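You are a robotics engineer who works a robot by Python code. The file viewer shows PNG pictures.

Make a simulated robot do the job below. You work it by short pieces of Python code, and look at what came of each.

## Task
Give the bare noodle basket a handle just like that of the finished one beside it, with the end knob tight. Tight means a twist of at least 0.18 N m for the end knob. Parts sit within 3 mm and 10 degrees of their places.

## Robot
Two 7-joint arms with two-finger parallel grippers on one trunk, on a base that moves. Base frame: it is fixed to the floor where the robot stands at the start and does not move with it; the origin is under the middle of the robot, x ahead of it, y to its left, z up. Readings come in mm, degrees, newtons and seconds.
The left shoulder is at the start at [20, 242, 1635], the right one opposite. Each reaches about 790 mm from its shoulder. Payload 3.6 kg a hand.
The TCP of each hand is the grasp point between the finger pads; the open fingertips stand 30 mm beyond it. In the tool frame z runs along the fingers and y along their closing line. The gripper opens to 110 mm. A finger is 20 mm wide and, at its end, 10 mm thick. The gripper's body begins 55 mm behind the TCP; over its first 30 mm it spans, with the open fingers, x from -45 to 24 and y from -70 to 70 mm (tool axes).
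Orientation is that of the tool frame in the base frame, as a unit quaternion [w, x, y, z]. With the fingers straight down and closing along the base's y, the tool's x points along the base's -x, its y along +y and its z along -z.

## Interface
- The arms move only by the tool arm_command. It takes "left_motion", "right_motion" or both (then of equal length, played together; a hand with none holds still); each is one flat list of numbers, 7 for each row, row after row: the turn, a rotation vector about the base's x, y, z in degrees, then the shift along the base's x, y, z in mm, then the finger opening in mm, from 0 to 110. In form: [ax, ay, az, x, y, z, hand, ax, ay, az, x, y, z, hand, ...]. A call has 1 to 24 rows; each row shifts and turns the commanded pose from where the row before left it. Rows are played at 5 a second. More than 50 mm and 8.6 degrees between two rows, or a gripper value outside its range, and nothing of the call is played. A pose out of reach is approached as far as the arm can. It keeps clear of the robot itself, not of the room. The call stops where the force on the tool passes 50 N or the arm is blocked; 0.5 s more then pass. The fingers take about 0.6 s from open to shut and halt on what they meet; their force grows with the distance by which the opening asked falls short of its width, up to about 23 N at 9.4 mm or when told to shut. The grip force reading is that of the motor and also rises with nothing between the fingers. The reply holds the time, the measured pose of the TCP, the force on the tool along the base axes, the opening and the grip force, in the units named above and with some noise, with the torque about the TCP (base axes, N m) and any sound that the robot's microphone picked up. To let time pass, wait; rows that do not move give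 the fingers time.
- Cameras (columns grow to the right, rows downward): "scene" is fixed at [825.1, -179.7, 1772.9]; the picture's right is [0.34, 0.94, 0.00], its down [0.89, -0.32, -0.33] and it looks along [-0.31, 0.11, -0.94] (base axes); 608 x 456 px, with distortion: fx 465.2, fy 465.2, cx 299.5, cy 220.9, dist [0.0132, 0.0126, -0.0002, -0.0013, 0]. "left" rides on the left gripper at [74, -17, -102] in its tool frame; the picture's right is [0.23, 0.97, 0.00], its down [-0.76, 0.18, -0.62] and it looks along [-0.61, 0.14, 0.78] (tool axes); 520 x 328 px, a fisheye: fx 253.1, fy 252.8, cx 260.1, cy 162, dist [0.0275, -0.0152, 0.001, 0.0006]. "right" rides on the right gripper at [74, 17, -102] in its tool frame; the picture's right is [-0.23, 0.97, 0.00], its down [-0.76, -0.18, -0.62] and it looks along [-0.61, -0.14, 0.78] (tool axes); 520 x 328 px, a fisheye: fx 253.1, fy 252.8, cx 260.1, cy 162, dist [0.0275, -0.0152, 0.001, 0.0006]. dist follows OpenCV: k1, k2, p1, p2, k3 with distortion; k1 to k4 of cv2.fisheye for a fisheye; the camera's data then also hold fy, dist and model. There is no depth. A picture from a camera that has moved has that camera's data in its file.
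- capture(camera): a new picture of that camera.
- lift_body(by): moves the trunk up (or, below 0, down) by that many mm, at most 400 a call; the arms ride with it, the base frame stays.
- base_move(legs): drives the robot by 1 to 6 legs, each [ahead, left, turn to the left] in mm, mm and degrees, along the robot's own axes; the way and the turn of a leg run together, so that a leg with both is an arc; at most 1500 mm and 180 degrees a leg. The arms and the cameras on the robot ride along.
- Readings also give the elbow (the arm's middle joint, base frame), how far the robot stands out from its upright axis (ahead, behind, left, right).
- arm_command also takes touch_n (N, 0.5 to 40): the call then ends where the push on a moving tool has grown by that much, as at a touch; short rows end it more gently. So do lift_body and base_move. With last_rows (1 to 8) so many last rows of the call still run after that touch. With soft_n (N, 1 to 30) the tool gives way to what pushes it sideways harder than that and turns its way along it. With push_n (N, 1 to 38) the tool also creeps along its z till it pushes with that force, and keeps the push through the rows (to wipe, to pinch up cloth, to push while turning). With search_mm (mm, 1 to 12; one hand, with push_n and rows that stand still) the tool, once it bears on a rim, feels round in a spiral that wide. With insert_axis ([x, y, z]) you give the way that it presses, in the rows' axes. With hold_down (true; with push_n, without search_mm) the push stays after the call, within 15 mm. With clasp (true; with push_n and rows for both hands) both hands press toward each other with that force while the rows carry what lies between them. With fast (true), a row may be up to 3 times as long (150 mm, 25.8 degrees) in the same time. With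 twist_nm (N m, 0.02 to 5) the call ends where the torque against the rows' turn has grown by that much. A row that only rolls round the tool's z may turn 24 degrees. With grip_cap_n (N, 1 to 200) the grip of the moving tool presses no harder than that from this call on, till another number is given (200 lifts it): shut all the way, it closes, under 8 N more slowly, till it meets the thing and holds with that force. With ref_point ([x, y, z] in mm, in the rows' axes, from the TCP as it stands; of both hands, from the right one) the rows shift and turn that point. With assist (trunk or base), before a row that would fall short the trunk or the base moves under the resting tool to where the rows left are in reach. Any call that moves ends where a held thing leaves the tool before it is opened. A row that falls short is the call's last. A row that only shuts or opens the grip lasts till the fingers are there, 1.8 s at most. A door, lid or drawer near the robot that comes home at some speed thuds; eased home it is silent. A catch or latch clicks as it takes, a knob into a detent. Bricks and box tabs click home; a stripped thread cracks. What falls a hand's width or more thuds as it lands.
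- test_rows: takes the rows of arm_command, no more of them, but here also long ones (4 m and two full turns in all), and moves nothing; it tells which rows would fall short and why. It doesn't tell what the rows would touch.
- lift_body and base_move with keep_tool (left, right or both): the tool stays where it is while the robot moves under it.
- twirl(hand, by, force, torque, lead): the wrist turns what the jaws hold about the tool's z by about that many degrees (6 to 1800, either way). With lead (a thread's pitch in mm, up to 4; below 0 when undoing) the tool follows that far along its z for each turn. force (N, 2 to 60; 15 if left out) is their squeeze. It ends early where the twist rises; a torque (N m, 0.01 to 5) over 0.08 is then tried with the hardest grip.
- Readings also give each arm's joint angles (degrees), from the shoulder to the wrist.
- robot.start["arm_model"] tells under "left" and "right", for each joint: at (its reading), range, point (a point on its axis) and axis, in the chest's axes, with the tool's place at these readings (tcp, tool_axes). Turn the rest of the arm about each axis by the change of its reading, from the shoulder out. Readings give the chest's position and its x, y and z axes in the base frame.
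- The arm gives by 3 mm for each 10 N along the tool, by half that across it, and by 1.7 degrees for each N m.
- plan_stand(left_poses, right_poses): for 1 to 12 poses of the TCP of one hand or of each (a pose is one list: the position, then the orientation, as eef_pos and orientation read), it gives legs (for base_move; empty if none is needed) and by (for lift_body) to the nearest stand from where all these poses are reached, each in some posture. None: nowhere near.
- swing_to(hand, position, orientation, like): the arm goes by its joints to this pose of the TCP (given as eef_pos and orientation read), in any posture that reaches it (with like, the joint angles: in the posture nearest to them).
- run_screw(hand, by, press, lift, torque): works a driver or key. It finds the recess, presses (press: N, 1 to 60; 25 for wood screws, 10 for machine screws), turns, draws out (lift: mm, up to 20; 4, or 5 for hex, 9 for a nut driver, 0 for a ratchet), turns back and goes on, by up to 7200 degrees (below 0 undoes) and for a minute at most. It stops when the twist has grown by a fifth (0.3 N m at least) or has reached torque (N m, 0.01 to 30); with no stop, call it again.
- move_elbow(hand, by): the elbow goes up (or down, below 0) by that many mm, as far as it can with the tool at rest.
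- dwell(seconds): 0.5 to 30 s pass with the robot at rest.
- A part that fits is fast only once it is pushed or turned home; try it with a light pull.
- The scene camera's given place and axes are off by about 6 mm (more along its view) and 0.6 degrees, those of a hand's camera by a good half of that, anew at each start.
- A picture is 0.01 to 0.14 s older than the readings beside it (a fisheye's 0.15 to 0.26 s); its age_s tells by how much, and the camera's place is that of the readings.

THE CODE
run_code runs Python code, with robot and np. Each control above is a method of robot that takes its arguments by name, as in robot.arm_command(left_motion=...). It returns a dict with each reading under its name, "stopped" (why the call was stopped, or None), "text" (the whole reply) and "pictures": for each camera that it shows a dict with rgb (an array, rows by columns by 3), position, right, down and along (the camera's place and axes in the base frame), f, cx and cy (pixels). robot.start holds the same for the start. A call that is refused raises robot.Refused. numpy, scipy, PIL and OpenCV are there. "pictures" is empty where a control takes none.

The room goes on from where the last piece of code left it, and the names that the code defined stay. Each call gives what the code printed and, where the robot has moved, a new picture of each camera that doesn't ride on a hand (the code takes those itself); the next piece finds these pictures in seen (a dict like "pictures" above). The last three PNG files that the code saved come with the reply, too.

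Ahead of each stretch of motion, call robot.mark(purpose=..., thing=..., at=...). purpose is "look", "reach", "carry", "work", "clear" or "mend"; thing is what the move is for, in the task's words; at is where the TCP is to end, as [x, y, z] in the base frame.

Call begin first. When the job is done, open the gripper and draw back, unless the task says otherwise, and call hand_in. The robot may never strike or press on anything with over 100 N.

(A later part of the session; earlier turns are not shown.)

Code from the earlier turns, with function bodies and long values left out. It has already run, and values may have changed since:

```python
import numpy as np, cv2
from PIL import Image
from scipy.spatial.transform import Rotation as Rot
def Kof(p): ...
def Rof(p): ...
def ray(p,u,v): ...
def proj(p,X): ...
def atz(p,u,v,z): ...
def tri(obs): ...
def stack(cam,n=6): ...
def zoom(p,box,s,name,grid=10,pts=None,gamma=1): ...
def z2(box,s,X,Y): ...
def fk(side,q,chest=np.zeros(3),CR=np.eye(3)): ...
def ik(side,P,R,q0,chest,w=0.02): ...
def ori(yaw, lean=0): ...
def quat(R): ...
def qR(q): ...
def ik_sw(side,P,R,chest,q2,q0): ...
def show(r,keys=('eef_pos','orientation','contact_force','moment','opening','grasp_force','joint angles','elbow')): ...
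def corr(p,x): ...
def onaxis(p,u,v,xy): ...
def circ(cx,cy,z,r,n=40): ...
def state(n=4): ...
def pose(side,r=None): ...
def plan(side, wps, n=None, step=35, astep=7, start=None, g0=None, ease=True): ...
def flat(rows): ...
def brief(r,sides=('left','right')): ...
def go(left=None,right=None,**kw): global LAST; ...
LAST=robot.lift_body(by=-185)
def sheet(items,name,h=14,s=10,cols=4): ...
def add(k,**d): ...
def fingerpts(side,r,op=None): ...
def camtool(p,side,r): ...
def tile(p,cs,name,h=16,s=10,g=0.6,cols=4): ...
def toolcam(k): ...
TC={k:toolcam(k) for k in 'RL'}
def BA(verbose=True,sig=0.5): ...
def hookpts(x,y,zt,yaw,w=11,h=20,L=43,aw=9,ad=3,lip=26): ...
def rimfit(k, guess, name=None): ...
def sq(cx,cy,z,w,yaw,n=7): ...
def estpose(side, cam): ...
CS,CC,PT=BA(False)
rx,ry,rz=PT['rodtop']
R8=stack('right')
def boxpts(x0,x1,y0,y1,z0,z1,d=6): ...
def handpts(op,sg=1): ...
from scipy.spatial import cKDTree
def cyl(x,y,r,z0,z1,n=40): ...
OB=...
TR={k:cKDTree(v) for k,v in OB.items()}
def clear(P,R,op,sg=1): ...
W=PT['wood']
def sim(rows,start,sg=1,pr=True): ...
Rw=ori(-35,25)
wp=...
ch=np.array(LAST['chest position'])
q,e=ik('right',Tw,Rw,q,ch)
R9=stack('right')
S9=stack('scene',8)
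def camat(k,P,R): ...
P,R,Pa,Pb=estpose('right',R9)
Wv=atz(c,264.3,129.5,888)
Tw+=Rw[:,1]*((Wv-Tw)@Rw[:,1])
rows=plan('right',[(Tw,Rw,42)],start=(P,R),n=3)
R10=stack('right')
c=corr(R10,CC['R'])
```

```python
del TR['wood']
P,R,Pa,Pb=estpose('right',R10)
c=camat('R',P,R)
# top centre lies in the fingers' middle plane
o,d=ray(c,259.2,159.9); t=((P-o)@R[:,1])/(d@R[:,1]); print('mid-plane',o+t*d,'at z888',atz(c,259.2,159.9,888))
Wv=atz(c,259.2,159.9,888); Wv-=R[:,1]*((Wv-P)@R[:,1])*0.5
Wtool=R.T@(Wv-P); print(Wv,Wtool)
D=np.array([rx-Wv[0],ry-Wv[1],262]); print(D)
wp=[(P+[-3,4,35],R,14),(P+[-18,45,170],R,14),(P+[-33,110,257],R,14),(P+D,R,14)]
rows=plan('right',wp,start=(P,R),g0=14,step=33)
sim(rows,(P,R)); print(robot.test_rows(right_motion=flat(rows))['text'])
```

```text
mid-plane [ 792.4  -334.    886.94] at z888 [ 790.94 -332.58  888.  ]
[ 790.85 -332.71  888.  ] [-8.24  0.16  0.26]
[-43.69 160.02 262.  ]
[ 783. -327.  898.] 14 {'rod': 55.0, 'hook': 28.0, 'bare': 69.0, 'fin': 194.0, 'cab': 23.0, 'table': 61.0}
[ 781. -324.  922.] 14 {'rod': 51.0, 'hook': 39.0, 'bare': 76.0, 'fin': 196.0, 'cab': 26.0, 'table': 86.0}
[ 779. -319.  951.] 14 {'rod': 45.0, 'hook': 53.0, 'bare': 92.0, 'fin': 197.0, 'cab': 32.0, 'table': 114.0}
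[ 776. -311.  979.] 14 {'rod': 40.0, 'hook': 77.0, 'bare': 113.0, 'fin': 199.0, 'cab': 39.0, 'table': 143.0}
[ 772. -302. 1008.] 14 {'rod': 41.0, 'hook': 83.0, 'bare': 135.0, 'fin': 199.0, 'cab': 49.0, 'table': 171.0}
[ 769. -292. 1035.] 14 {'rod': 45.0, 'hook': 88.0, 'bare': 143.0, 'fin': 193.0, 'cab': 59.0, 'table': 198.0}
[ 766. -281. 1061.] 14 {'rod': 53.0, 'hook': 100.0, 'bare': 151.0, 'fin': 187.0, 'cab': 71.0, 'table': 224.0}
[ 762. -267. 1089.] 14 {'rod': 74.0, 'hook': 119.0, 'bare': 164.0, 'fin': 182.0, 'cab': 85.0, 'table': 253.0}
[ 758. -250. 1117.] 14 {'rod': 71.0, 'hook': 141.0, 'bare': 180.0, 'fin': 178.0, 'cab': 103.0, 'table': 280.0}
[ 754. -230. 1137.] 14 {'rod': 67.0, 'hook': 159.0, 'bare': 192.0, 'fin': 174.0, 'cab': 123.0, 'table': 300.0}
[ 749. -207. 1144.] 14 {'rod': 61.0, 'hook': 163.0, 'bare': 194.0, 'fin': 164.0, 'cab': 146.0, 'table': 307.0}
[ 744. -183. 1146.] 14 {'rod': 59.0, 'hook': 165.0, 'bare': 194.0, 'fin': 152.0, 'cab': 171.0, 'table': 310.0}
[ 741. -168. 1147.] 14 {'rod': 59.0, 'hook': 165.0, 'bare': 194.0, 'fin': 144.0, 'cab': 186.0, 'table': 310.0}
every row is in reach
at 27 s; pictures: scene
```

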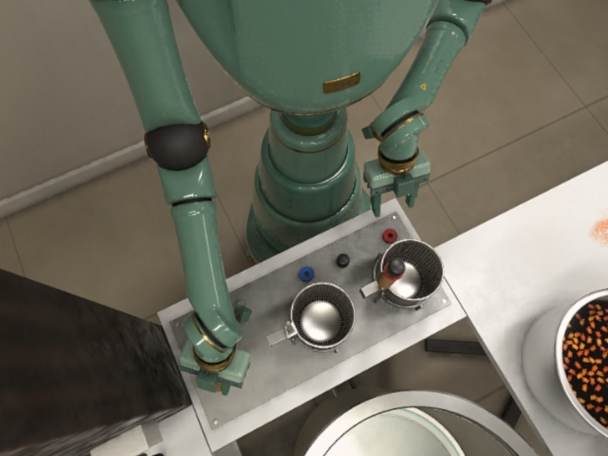

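```python
D[2]=264
wp=[(P+[-3,4,35],R,14),(P+[-18,45,175],R,14),(P+[-33,110,262],R,14),(P+D,R,14)]
rows=plan('right',wp,start=(P,R),g0=14,step=33)
robot.mark(purpose='carry',thing='wooden grip onto the rod',at=(P+D).round().tolist())
go(right=rows)
R11=stack('right'); S11=stack('scene',8); L11=stack('left'); print(estpose('right',R11)[2:])
c=corr(R11,CC['R'])
zoom(R11,(190,0,320,180),6,'a.png',pts=proj(c,np.vstack([circ(rx,ry,z,4,12) for z in (rz,1040)])))
zoom(S11,(255,285,325,355),14,'b.png',pts=proj(CS['S'],circ(rx,ry,1152,13.5,24)))
Image.fromarray(L11['rgb']).resize((1040,656),Image.BICUBIC).save('left.png')
```

```text
t 30.6 stopped: None
right [739.8, -167.5, 1150.3] z [0.345, -0.239, -0.908] y [0.571, 0.821, 0.0] F [-1.2, 0.4, -0.8] M [-0.01, -0.01, -0.03] open 26.5 22.8 
   q [15.5, -7.1, -14.5, 113.7, 34.3, -144.6, 95.1] elbow [440.5, -178.8, 1163.7]
  # right joints allow a turn about the tool's z of: [0.0, -320.0]
chest [316.5, 18.7, 1452.5]
(array([ 739.8, -167.5, 1150.3]), array([ 740.23, -167.82, 1151.29]))
at 31 s; pictures: scene, a.png, b.png, left.png
```

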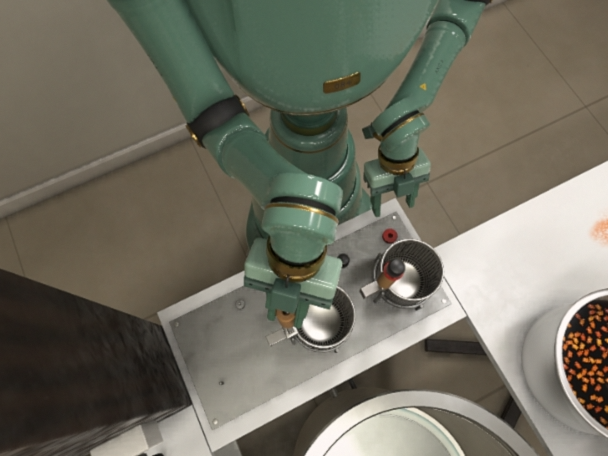

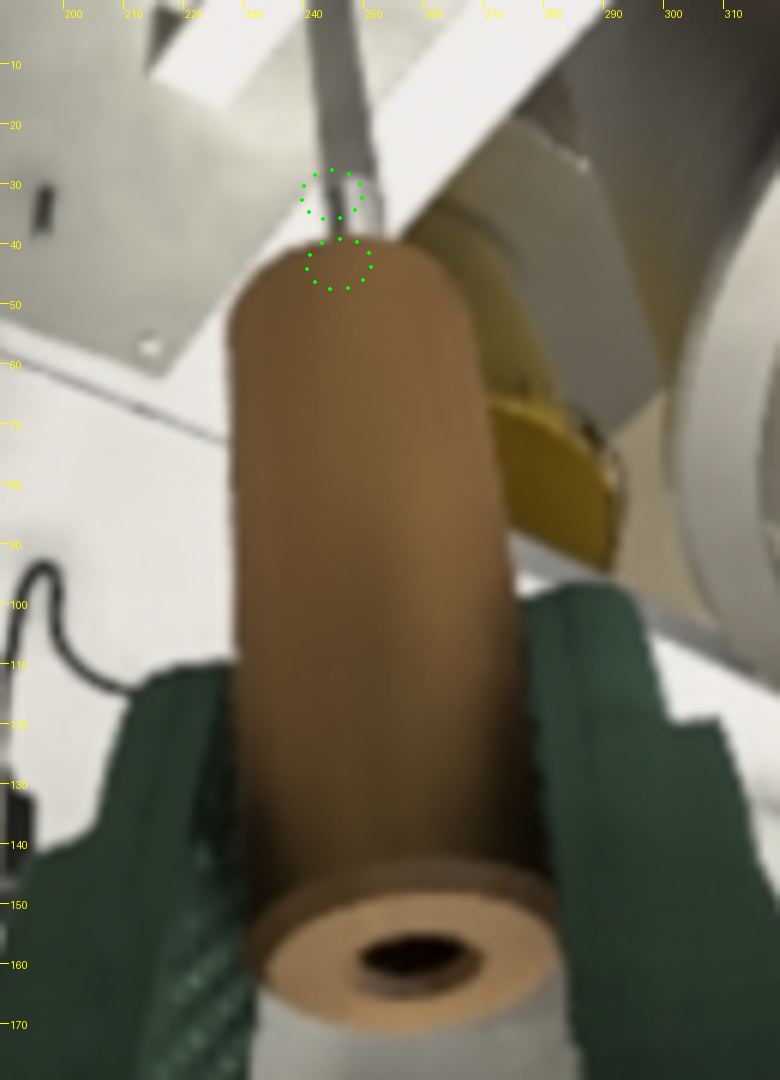

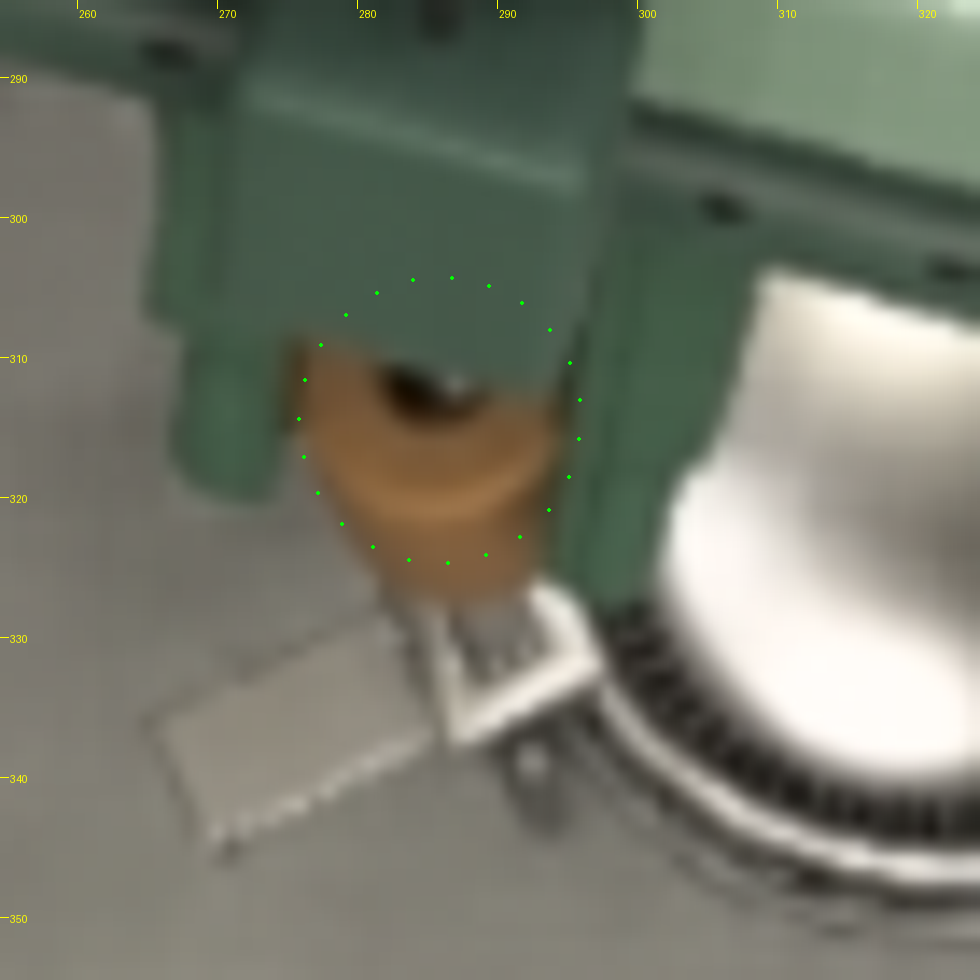

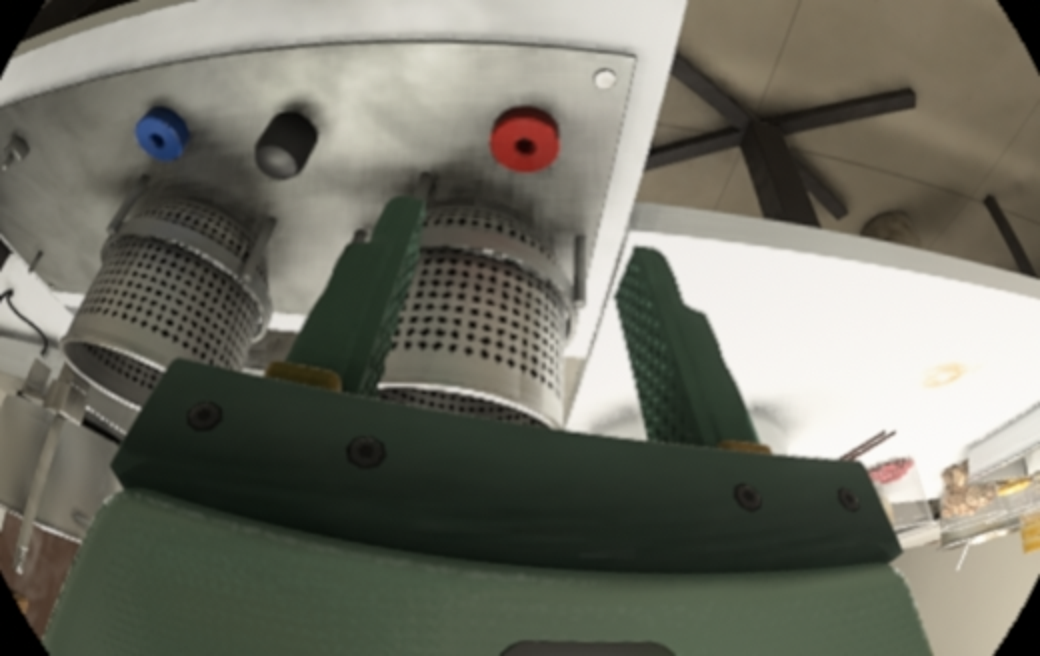

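```python
from scipy.ndimage import map_coordinates, gaussian_filter
def edges_row(img,v,u0,u1,ch=None):
    us=np.arange(u0,u1,0.1); a=np.stack([map_coordinates(img[...,k].astype(float),[np.full_like(us,v),us],order=3) for k in range(3)],1)
    g=np.linalg.norm(np.gradient(a,axis=0),axis=1); return us[g.argmax()]
im=R11['rgb']
rodE=[(v,edges_row(im,v,a-3,a+3),edges_row(im,v,b-3,b+3)) for v,a,b in [(3,240.5,248.5),(8,241,249),(12,241.3,249.5),(20,242,251),(25,242.5,252)]]
woodE=[(v,edges_row(im,v,a-3,a+3),edges_row(im,v,b-3,b+3)) for v,a,b in [(56,227.5,267.5),(62,227.5,268.5),(70,228,270),(80,228,272),(90,228.5,274.5),(96,228.5,276)]]
print(np.array(rodE),np.array(woodE))
c=corr(R11,CC['R'])
def az(u,v): d=ray(c,u,v)[1]; return np.arctan2(d[1],d[0])
ar=np.array([[az(a,v),az(b,v)] for v,a,b in rodE]); aw=np.array([[az(a,v),az(b,v)] for v,a,b in woodE])
dist=np.hypot(*(PT['rodtop'][:2]-c['position'][:2]))
print('dist',dist,'rod az',np.degrees(ar.mean(1)),'dia',np.diff(ar).T*dist,'\nwood az',np.degrees(aw.mean(1)),'dia',np.diff(aw).T*dist)
print('pred rod az',np.degrees(np.arctan2(*(PT['rodtop'][:2]-c['position'][:2])[::-1])),'lateral',(ar.mean()-aw.mean())*dist)
for dx,dy,nm in [(-3.6,0.2,'b.png')]:
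    zoom(S11,(270,300,305,335),28,nm,pts=proj(CS['S'],np.vstack([circ(rx+dx,ry+dy,1153,5,16),circ(rx+dx,ry+dy,1151,13.3,30),circ(rx+dx,ry+dy,1071,13.3,30)])),gamma=0.7)
zoom(R11,(190,0,320,180),6,'a.png',pts=proj(c,np.vstack([circ(rx-3.6,ry+.2,z,r,24) for z,r in ((1153,5),(1151,13.3),(1071,13.3))])))
```

```text
[[  3.  240.6 248.6]
 [  8.  241.2 249.4]
 [ 12.  241.5 250.3]
 [ 20.  242.4 251.4]
 [ 25.  242.8 252.2]] [[ 56.  227.2 268.5]
 [ 62.  227.2 269.6]
 [ 70.  227.7 271.2]
 [ 80.  227.6 273.3]
 [ 90.  228.4 274.4]
 [ 96.  228.5 275.5]]
dist 115.20255950355634 rod az [-42.35 -42.32 -42.28 -42.29 -42.31] dia [[7.36 7.3  7.64 7.45 7.57]] 
wood az [-43.61 -43.64 -43.59 -43.62 -43.66 -43.68] dia [[28.69 28.74 28.57 28.93 28.15 28.21]]
pred rod az -43.68764761434437 lateral 2.658108375329766
at 31 s; pictures: b.png, a.png
```

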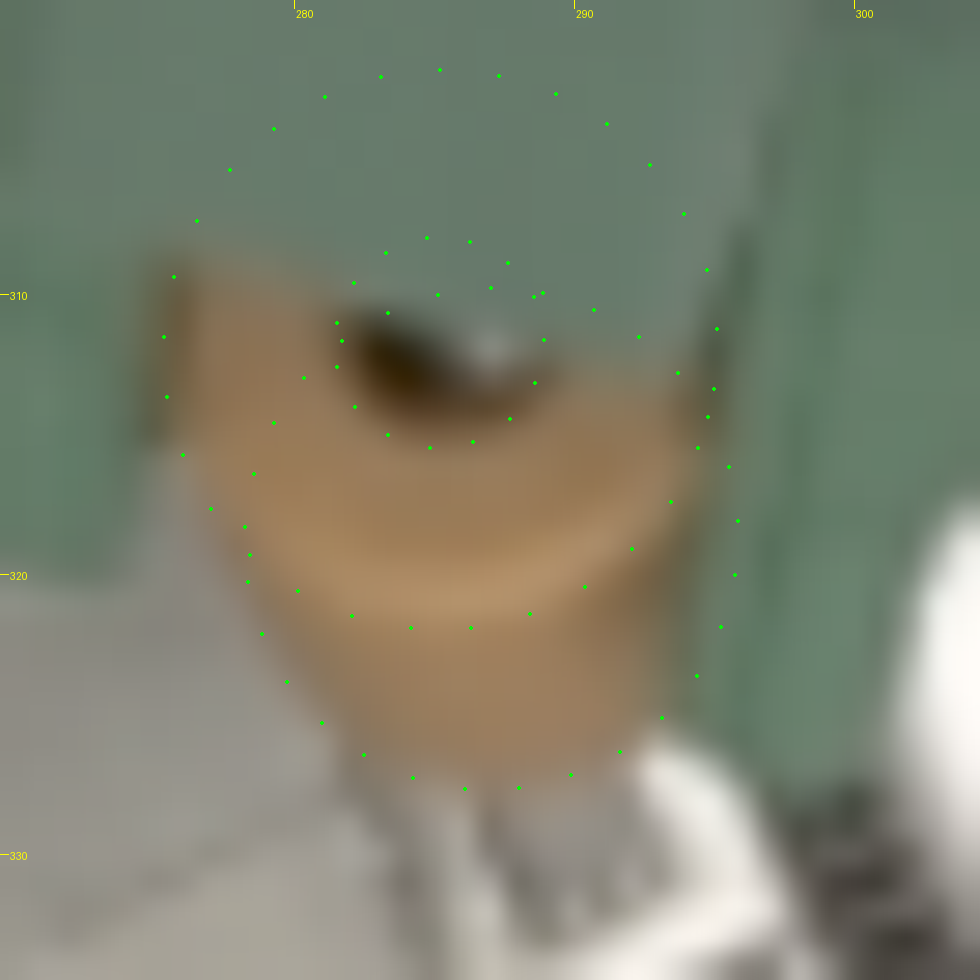

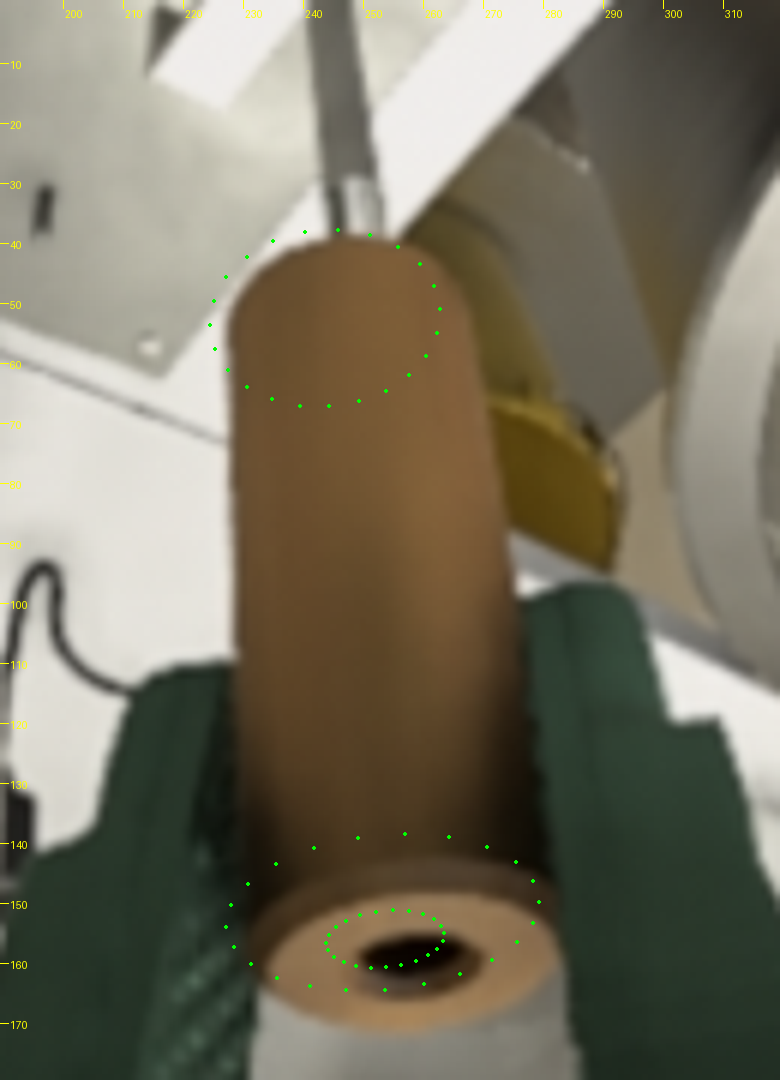

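```python
robot.mark(purpose='carry',thing='wooden grip onto the rod',at=[743,-168,1105])
rows=[[0,0,0,2.4,0.1,-4,14],[0,0,0,1.2,0,-4,14],[0,0,0,0,0,-4,14],[0,0,0,0,0,-4,14],[0,0,0,0,0,-4,14]]+[[0,0,0,0,0,-5,14]]*5
go(right=rows,touch_n=4)
R12=stack('right'); S12=stack('scene',8); print(estpose('right',R12)[2:])
c=corr(R12,CC['R'])
zoom(R12,(190,0,320,180),6,'a.png',pts=proj(c,np.vstack([circ(rx,ry,z,4,12) for z in (1020,1000)])))
zw=LAST['right_eef_pos'][2]+3
zoom(S12,(270,300,305,335),28,'b.png',pts=proj(CS['S'],np.vstack([circ(rx,ry,zw,5,16),circ(rx,ry,zw-2,13.3,30),circ(rx,ry,zw-82,13.3,30)])),gamma=0.7)
```

```text
t 33.0 stopped: None
right [744.9, -168.5, 1106.0] z [0.346, -0.235, -0.908] y [0.57, 0.822, 0.004] F [-0.4, -0.4, 0.1] M [-0.01, 0.02, 0.02] open 26.5 23.2 
   q [13.8, -0.9, -18.3, 108.3, 32.0, -132.3, 94.7] elbow [430.0, -211.4, 1155.3]
  # right joints allow a turn about the tool's z of: [20.0, -310.0]
chest [316.5, 18.2, 1452.5]
(array([ 744.9, -168.5, 1106. ]), array([ 745.67, -168.63, 1106.31]))
at 33 s; pictures: scene, a.png, b.png
```

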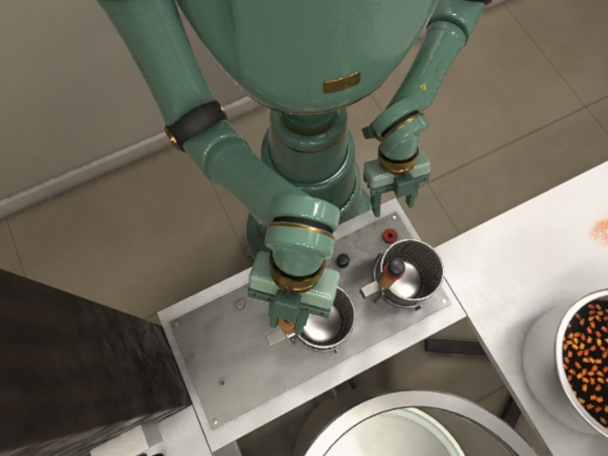

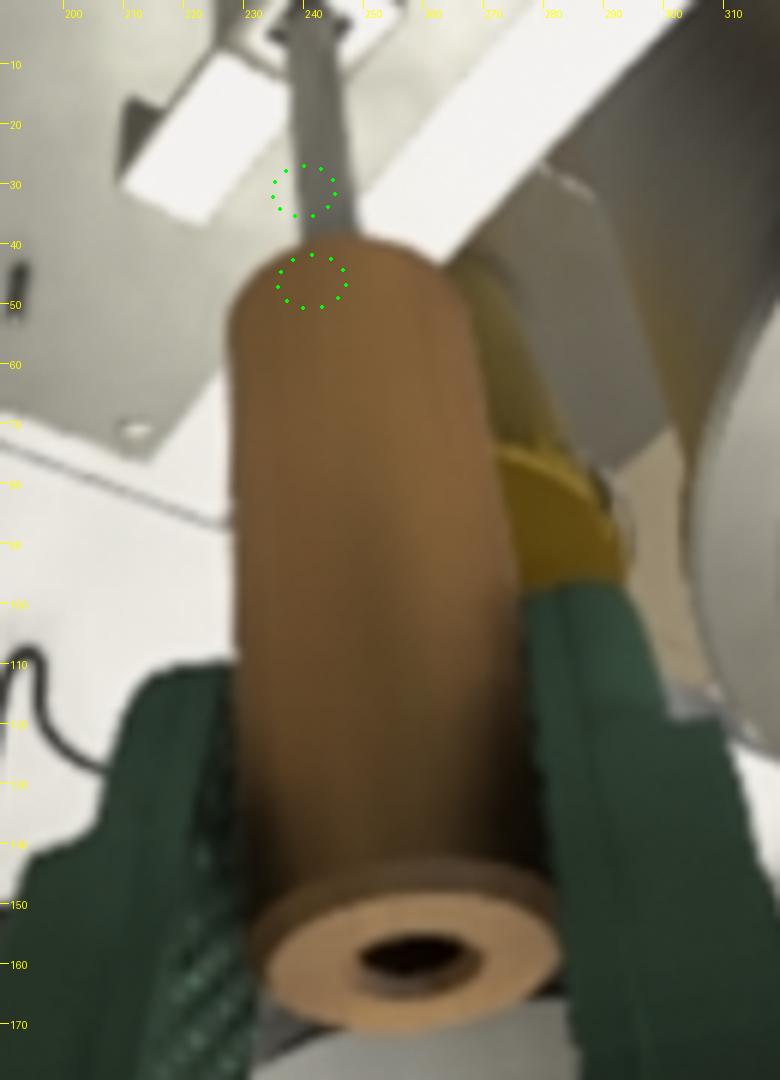

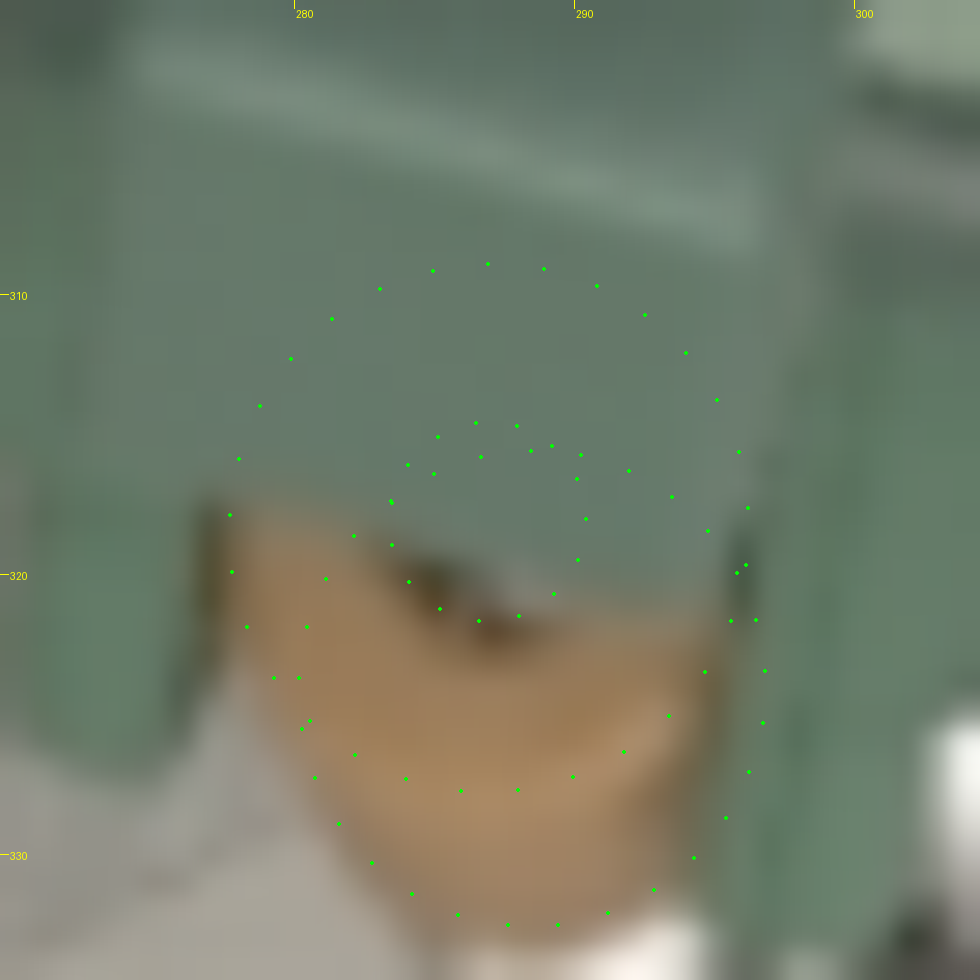

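```python
robot.mark(purpose='carry',thing='wooden grip onto the rod',at=[744,-168,1030])
rows=[[0,0,0,-0.6,0.2,-15,14],[0,0,0,-0.4,0.1,-15,14],[0,0,0,-0.1,0,-15,14],[0,0,0,0,0,-15,14],[0,0,0,0,0,-9,14]]+[[0,0,0,0,0,-3,14]]*2+[[0,0,0,0,0,-2,14]]*4
go(right=rows,touch_n=5)
R13=stack('right'); S13=stack('scene',8); L13=stack('left'); print(estpose('right',R13)[2:])
zoom(R13,(170,0,350,200),5,'a.png')
zoom(L13,(0,160,90,300),7,'b.png')
```

```text
t 37.2 stopped: stopped in row 10 (right hand): the force on the tool changed by as much as was asked; the commanded pose now lies on the row's line, as far along as the tool got
right [743.0, -168.3, 1029.5] z [0.347, -0.238, -0.907] y [0.57, 0.822, 0.003] F [-0.1, -0.7, 1.1] M [-0.01, 0.03, -0.03] open 26.5 23.0 
   q [12.1, 6.8, -26.0, 98.5, 27.3, -113.8, 95.8] elbow [418.7, -250.2, 1151.5]
  # right joints allow a turn about the tool's z of: [40.0, -320.0]
  # stopped in row 10 (right hand): the force on the tool changed by as much as was asked; the commanded pose now lies on the row's line, as far along as the tool got
chest [316.2, 18.4, 1452.0]
(array([ 743. , -168.3, 1029.5]), array([ 742.5 , -167.52, 1030.79]))
at 37 s; pictures: scene, a.png, b.png
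```

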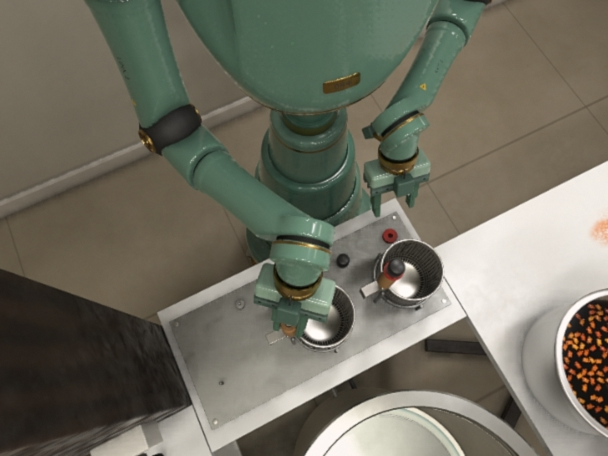

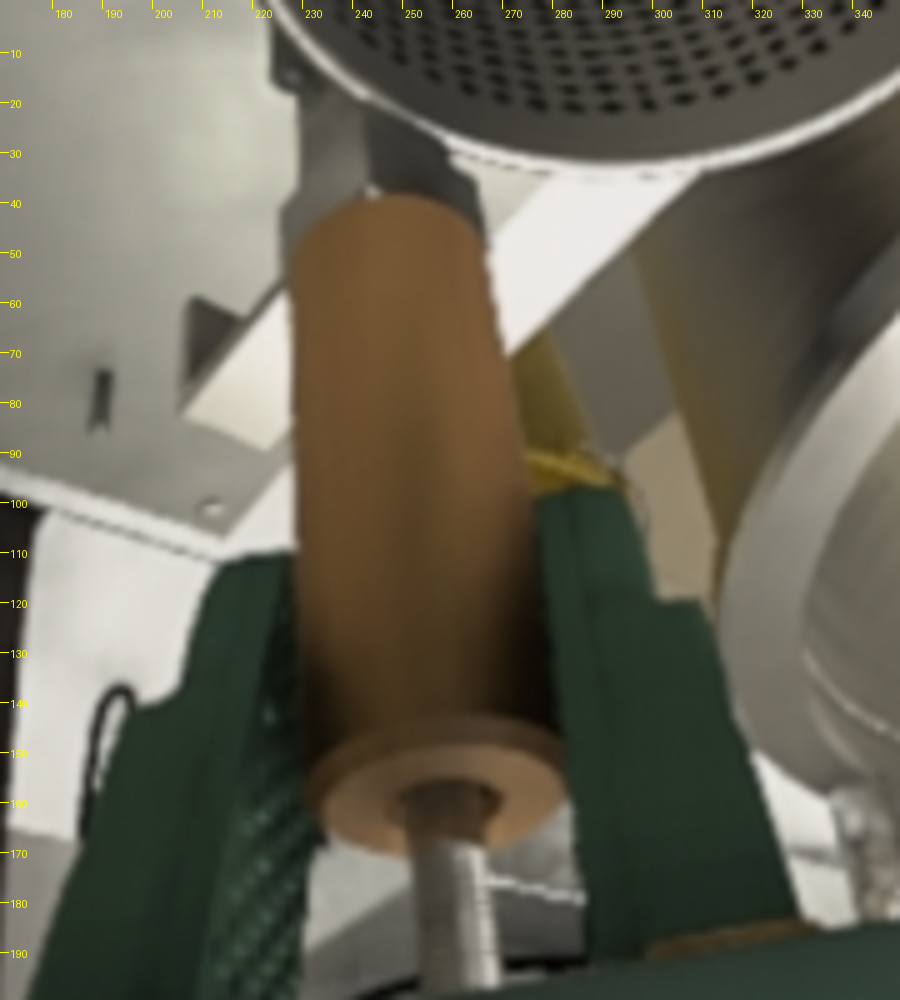

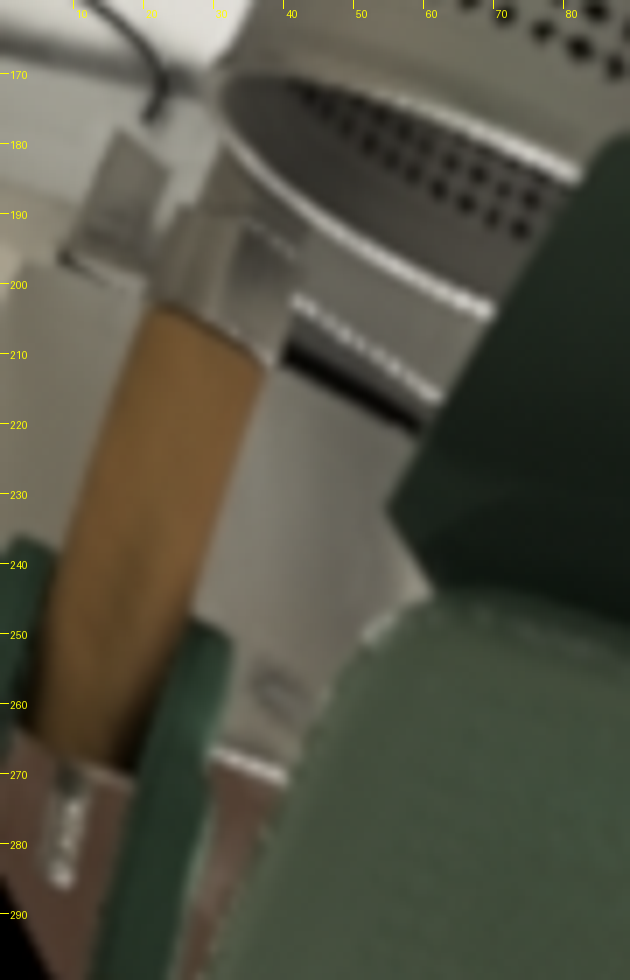

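```python
OB['rod']=np.vstack([cyl(rx,ry,4,1030,1056,10),cyl(rx,ry,13.5,950,1034,24)]); TR['rod']=cKDTree(OB['rod'])
P,R,Pa,Pb=estpose('right',R13)
fw=np.array([np.cos(np.radians(-35)),np.sin(np.radians(-35)),0])
Pw=np.array([612,-195,1010.]); Rwait=ori(5,10)
wp=[(P-34*fw+[0,0,12],R,52),(np.array([668,-150,1040]),ori(-22,20),52),(Pw,Rwait,52)]
rowsR=np.vstack([[0,0,0,0,0,0,52],plan('right',wp,start=(P,R),g0=52,step=30)])
sim(rowsR,(P,R)); print(robot.test_rows(right_motion=flat(rowsR))['text'])
RG=PT['red']; Rr=ori(-3,25); fr=np.array([np.cos(np.radians(-3)),np.sin(np.radians(-3)),0])
corner=np.array([RG[0],RG[1],807.5])-5*fr
Tr=corner-Rr@np.array([10,0,30.]); print(Tr,clear(Tr,Rr,50,-1))
Rp=ori(-45,25); Tp=np.array([rx,ry,1034-804.5])+Rp@Rr.T@(Tr-[RG[0],RG[1],0]); print(Tp,clear(Tp,Rp,50,-1))
ch=np.array(LAST['chest position']); q=np.array(LAST['left_joint angles'])
for P_,R_ in ((Tr,Rr),(Tp+[0,0,35],Rp),(Tp,Rp)):
    q,e=ik('left',P_,R_,q,ch); print(q,e,fk('left',q,ch)[2][[3,5]])
Hr=handpts(52)@Rwait.T+Pw; print('hand to hand',cKDTree(Hr).query(handpts(50,-1)@Rp.T+Tp)[0].min())
```

```text
[ 743. -168. 1030.] 52 {'rod': 11.0, 'hook': 50.0, 'bare': 79.0, 'fin': 81.0, 'cab': 185.0, 'table': 194.0}
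[ 733. -158. 1036.] 52 {'rod': 9.0, 'hook': 57.0, 'bare': 85.0, 'fin': 73.0, 'cab': 196.0, 'table': 200.0}
[ 714. -148. 1042.] 52 {'rod': 18.0, 'hook': 69.0, 'bare': 91.0, 'fin': 66.0, 'cab': 208.0, 'table': 206.0}
[ 690. -149. 1041.] 52 {'rod': 32.0, 'hook': 74.0, 'bare': 91.0, 'fin': 76.0, 'cab': 205.0, 'table': 205.0}
[ 668. -150. 1040.] 52 {'rod': 51.0, 'hook': 82.0, 'bare': 87.0, 'fin': 91.0, 'cab': 201.0, 'table': 203.0}
[ 651. -154. 1037.] 52 {'rod': 67.0, 'hook': 90.0, 'bare': 86.0, 'fin': 101.0, 'cab': 196.0, 'table': 200.0}
[ 636. -162. 1031.] 52 {'rod': 82.0, 'hook': 97.0, 'bare': 86.0, 'fin': 114.0, 'cab': 187.0, 'table': 194.0}
[ 623. -175. 1023.] 52 {'rod': 93.0, 'hook': 105.0, 'bare': 86.0, 'fin': 132.0, 'cab': 175.0, 'table': 186.0}
[ 615. -188. 1015.] 52 {'rod': 96.0, 'hook': 112.0, 'bare': 88.0, 'fin': 149.0, 'cab': 163.0, 'table': 178.0}
[ 612. -195. 1010.] 52 {'rod': 96.0, 'hook': 115.0, 'bare': 90.0, 'fin': 158.0, 'cab': 156.0, 'table': 174.0}
every row is in reach
[610.16  97.52 838.92] {'rod': 238.0, 'hook': 228.0, 'bare': 131.0, 'fin': 27.0, 'cab': 448.0, 'table': 2.0}
[ 741.07 -166.6  1068.42] {'rod': 12.0, 'hook': 88.0, 'bare': 117.0, 'fin': 97.0, 'cab': 196.0, 'table': 232.0}
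[  0.8   10.55 -51.61  76.57   2.13 -62.33  74.1 ] 0.009281953711971675 [[ 358.28  294.86 1141.6 ]
 [ 529.94  101.66 1011.11]]
[ 34.81 -23.   -48.06  64.74  37.12 -94.67  37.42] 0.013980730674347923 [[ 510.88  118.32 1234.56]
 [ 684.25 -109.87 1275.62]]
[ 34.56 -22.27 -50.36  59.2   34.87 -86.33  34.86] 0.0023647240552560093 [[ 510.05  121.19 1232.06]
 [ 684.27 -109.87 1240.63]]
hand to hand 15.717096617937079
at 37 s; pictures: scene
```

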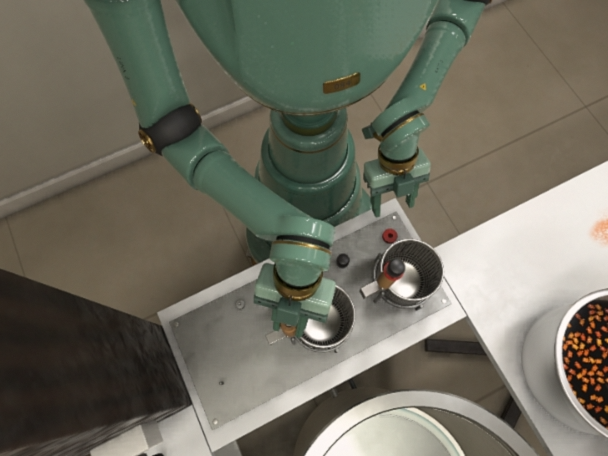

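```python
Pw=np.array([600,-255,975.]); Rwait=ori(5,15)
Hr=handpts(52)@Rwait.T+Pw; print('hand to hand',cKDTree(Hr).query(handpts(50,-1)@Rp.T+Tp)[0].min())
wp=[(P-36*fw+[0,0,8],R,52),(np.array([660,-170,1030]),ori(-22,22),52),(Pw,Rwait,52)]
rowsR=np.vstack([[0,0,0,0,0,0,52],plan('right',wp,start=(P,R),g0=52,step=32)])
sim(rowsR,(P,R)); t=robot.test_rows(right_motion=flat(rowsR))['text']; print(t)
assert 'every row is in reach' in t
robot.mark(purpose='clear',thing='wooden grip',at=Pw.tolist())
go(right=rowsR)
L14=stack('left'); S14=stack('scene',8); print(estpose('left',L14)[2:])
zoom(L14,(220,30,310,110),12,'a.png',pts=proj(corr(L14,CC['L']),np.vstack([circ(RG[0],RG[1],z,r,30) for z,r in ((816.5,16),(816.5,5),(804.5,16))])),gamma=0.7)
zoom(S14,(270,300,305,335),28,'b.png',pts=proj(CS['S'],np.vstack([circ(rx,ry,rz,4,16),circ(rx,ry,1032,13.3,30)])),gamma=0.7)
```

```text
hand to hand 60.641520456052355
[ 743. -168. 1030.] 52 {'rod': 11.0, 'hook': 50.0, 'bare': 79.0, 'fin': 81.0, 'cab': 185.0, 'table': 194.0}
[ 732. -157. 1034.] 52 {'rod': 8.0, 'hook': 55.0, 'bare': 83.0, 'fin': 71.0, 'cab': 198.0, 'table': 198.0}
[ 712. -147. 1038.] 52 {'rod': 20.0, 'hook': 67.0, 'bare': 87.0, 'fin': 64.0, 'cab': 209.0, 'table': 202.0}
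[ 684. -156. 1035.] 52 {'rod': 31.0, 'hook': 68.0, 'bare': 84.0, 'fin': 84.0, 'cab': 199.0, 'table': 199.0}
[ 660. -170. 1030.] 52 {'rod': 48.0, 'hook': 73.0, 'bare': 78.0, 'fin': 111.0, 'cab': 183.0, 'table': 193.0}
[ 641. -186. 1022.] 52 {'rod': 65.0, 'hook': 80.0, 'bare': 79.0, 'fin': 132.0, 'cab': 166.0, 'table': 185.0}
[ 625. -204. 1011.] 52 {'rod': 84.0, 'hook': 93.0, 'bare': 81.0, 'fin': 156.0, 'cab': 148.0, 'table': 174.0}
[ 611. -224.  997.] 52 {'rod': 103.0, 'hook': 108.0, 'bare': 90.0, 'fin': 182.0, 'cab': 128.0, 'table': 160.0}
[ 603. -244.  983.] 52 {'rod': 115.0, 'hook': 120.0, 'bare': 102.0, 'fin': 203.0, 'cab': 109.0, 'table': 146.0}
[ 600. -255.  975.] 52 {'rod': 121.0, 'hook': 126.0, 'bare': 110.0, 'fin': 214.0, 'cab': 98.0, 'table': 138.0}
every row is in reach
t 40.0 stopped: None
right [600.4, -257.6, 975.7] z [0.255, 0.02, -0.967] y [-0.083, 0.997, -0.001] F [0.7, -0.4, -0.5] M [0.02, -0.01, 0.01] open 51.8 0.2 
   q [-9.8, 40.3, -26.4, 116.1, 46.8, -87.1, 57.7] elbow [309.9, -416.2, 1206.9]
  # right joints allow a turn about the tool's z of: [130.0, -260.0]
chest [316.4, 18.2, 1451.7]
(array([579.6, 100.7, 931.4]), array([578.25,  99.07, 931.87]))
at 40 s; pictures: scene, a.png, b.png
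```

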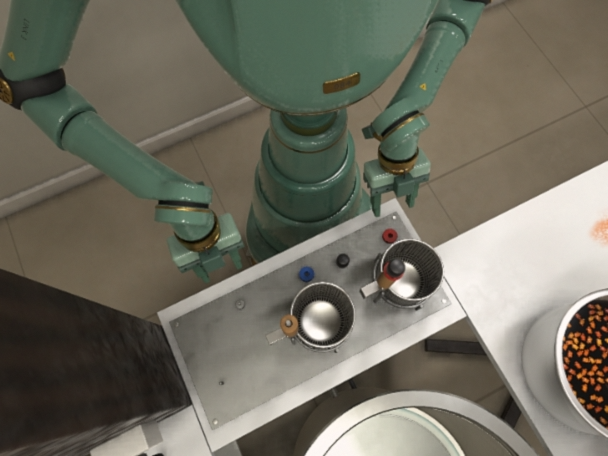

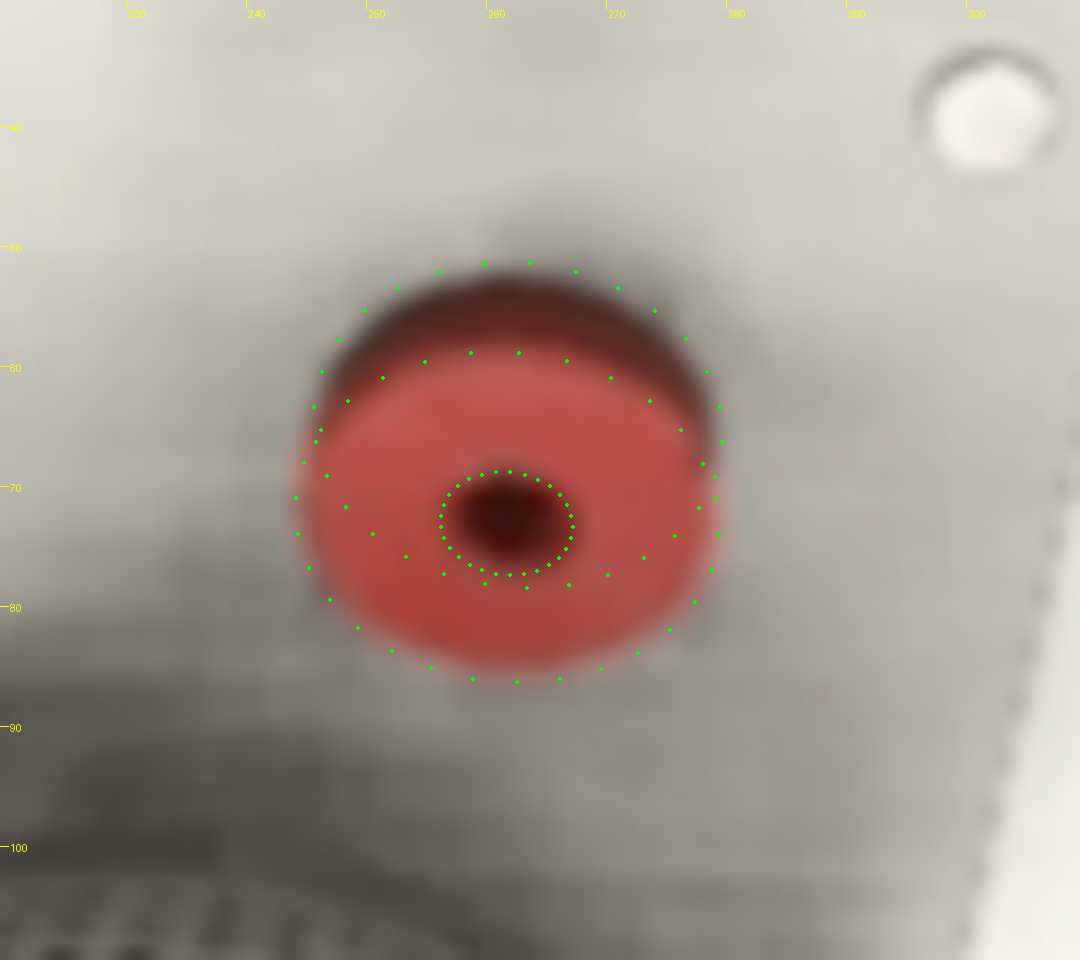

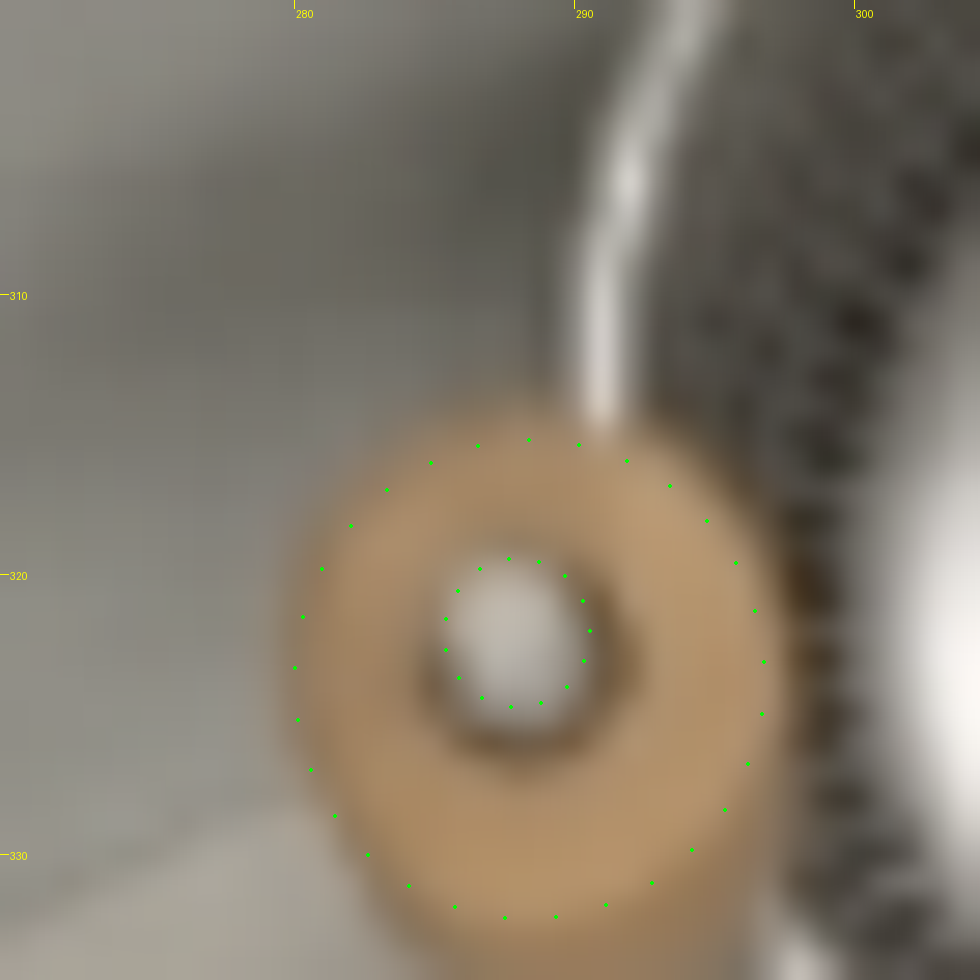

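```python
P,R,Pa,Pb=estpose('left',L14)
pre=Tr-20*Rr[:,2]
robot.mark(purpose='reach',thing='red ring',at=pre.round().tolist())
go(left=plan('left',[(pre,Rr,50)],start=(Pb,R),n=4))
L15=stack('left'); S15=stack('scene',6); print(estpose('left',L15)[2:],pre)
zoom(L15,(200,50,330,160),9,'a.png',pts=proj(corr(L15,CC['L']),np.vstack([circ(RG[0],RG[1],z,r,30) for z,r in ((816.5,15.5),(816.5,5),(804.5,15.5))])),gamma=0.7)
```

```text
t 41.4 stopped: None
left [602.7, 97.6, 855.0] z [0.421, -0.021, -0.907] y [0.053, 0.999, 0.001] F [0.0, 0.7, 0.5] M [0.01, -0.05, 0.0] open 50.3 0.1 
   q [-1.5, 11.5, -49.5, 82.9, 2.9, -66.7, 73.6] elbow [343.2, 302.9, 1141.3]
  # left joints allow a turn about the tool's z of: [320.0, -60.0]
chest [316.3, 18.1, 1451.7]
(array([602.7,  97.6, 855. ]), array([602.96,  98.89, 855.98])) [601.72  97.96 857.04]
at 41 s; pictures: scene, a.png
```

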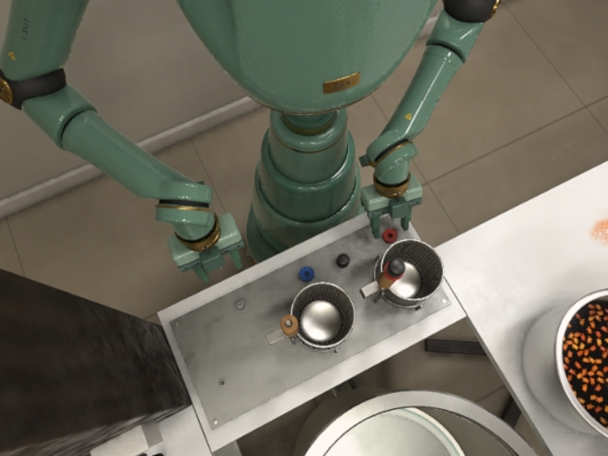

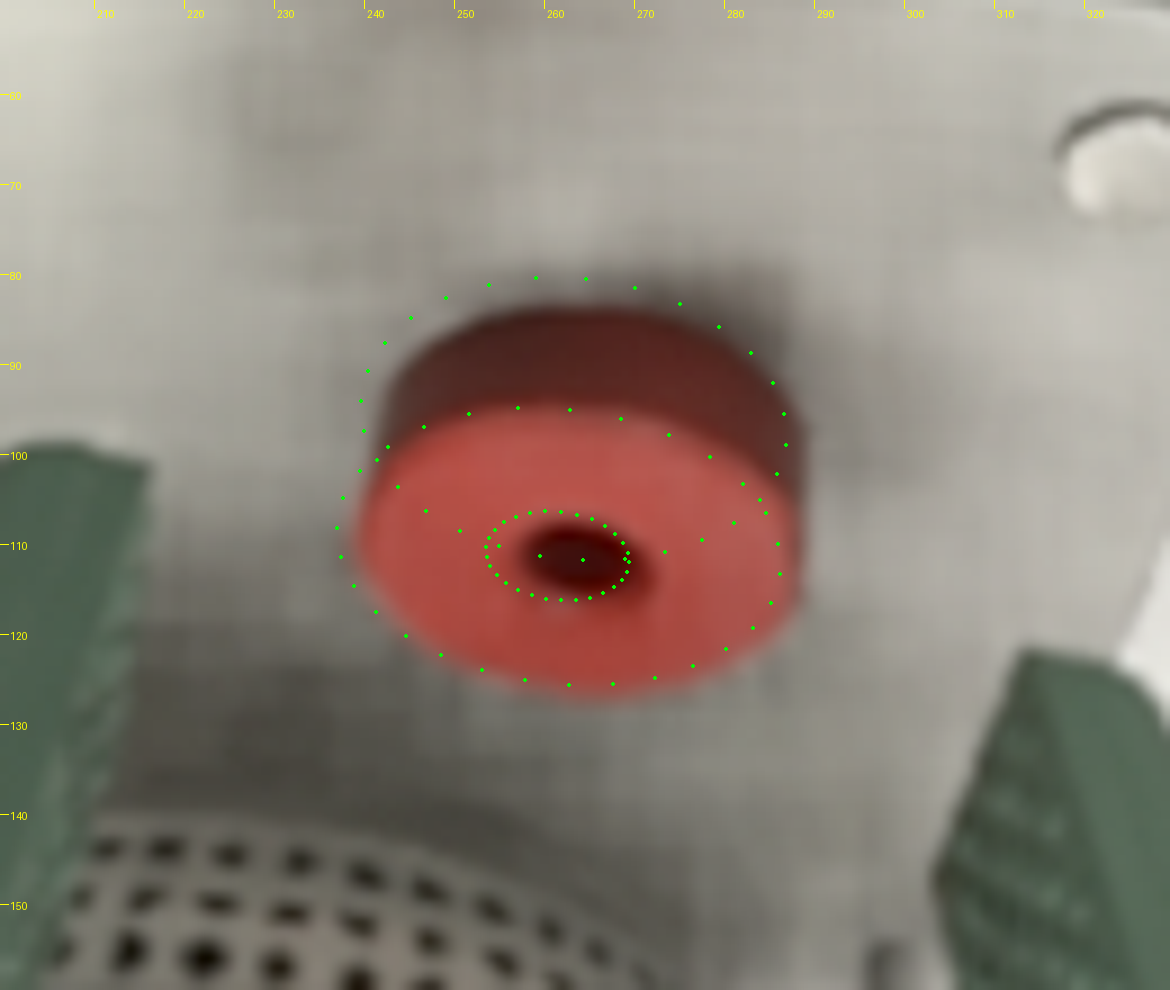

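```python
P,R,Pa,Pb=estpose('left',L15)
c=camat('L',P,R); Rv=atz(c,264.2,112.3,816.6); print(Rv,RG,P)
corner=np.array([(Rv[0]+RG[0])/2,Rv[1],807.8])-5*fr
Tr=corner-Rr@np.array([10,0,30.]); print(Tr,Tr-P)
rows=plan('left',[(Tr,Rr,44)],start=(P,R),n=2)
robot.mark(purpose='reach',thing='red ring',at=Tr.round().tolist())
go(left=np.vstack([rows,[0,0,0,0,0,0,44],[0,0,0,0,0,0,18]]))
L16=stack('left'); S16=stack('scene',6); print(estpose('left',L16)[2:])
zoom(L16,(200,60,330,170),9,'a.png',pts=proj(corr(L16,CC['L']),np.vstack([circ(RG[0],RG[1],z,r,30) for z,r in ((816.5,15.5),(816.5,5),(804.5,15.5))])),gamma=0.7)
```

```text
[618.31  98.23 816.6 ] [618.76  97.07 816.63] [602.83  98.24 855.49]
[609.93  98.68 839.22] [  7.1    0.44 -16.27]
t 42.8 stopped: None
left [608.5, 99.4, 839.9] z [0.421, -0.021, -0.907] y [0.053, 0.999, 0.001] F [-0.1, 0.0, 1.0] M [0.05, 0.0, 0.02] open 30.2 22.9 
   q [1.0, 11.0, -51.3, 77.5, 2.3, -63.1, 74.7] elbow [357.4, 298.5, 1141.6]
  # left joints allow a turn about the tool's z of: [320.0, -60.0]
chest [316.3, 18.3, 1452.2]
(array([608.5,  99.4, 839.9]), array([609.  ,  99.33, 840.43]))
at 43 s; pictures: scene, a.png
```

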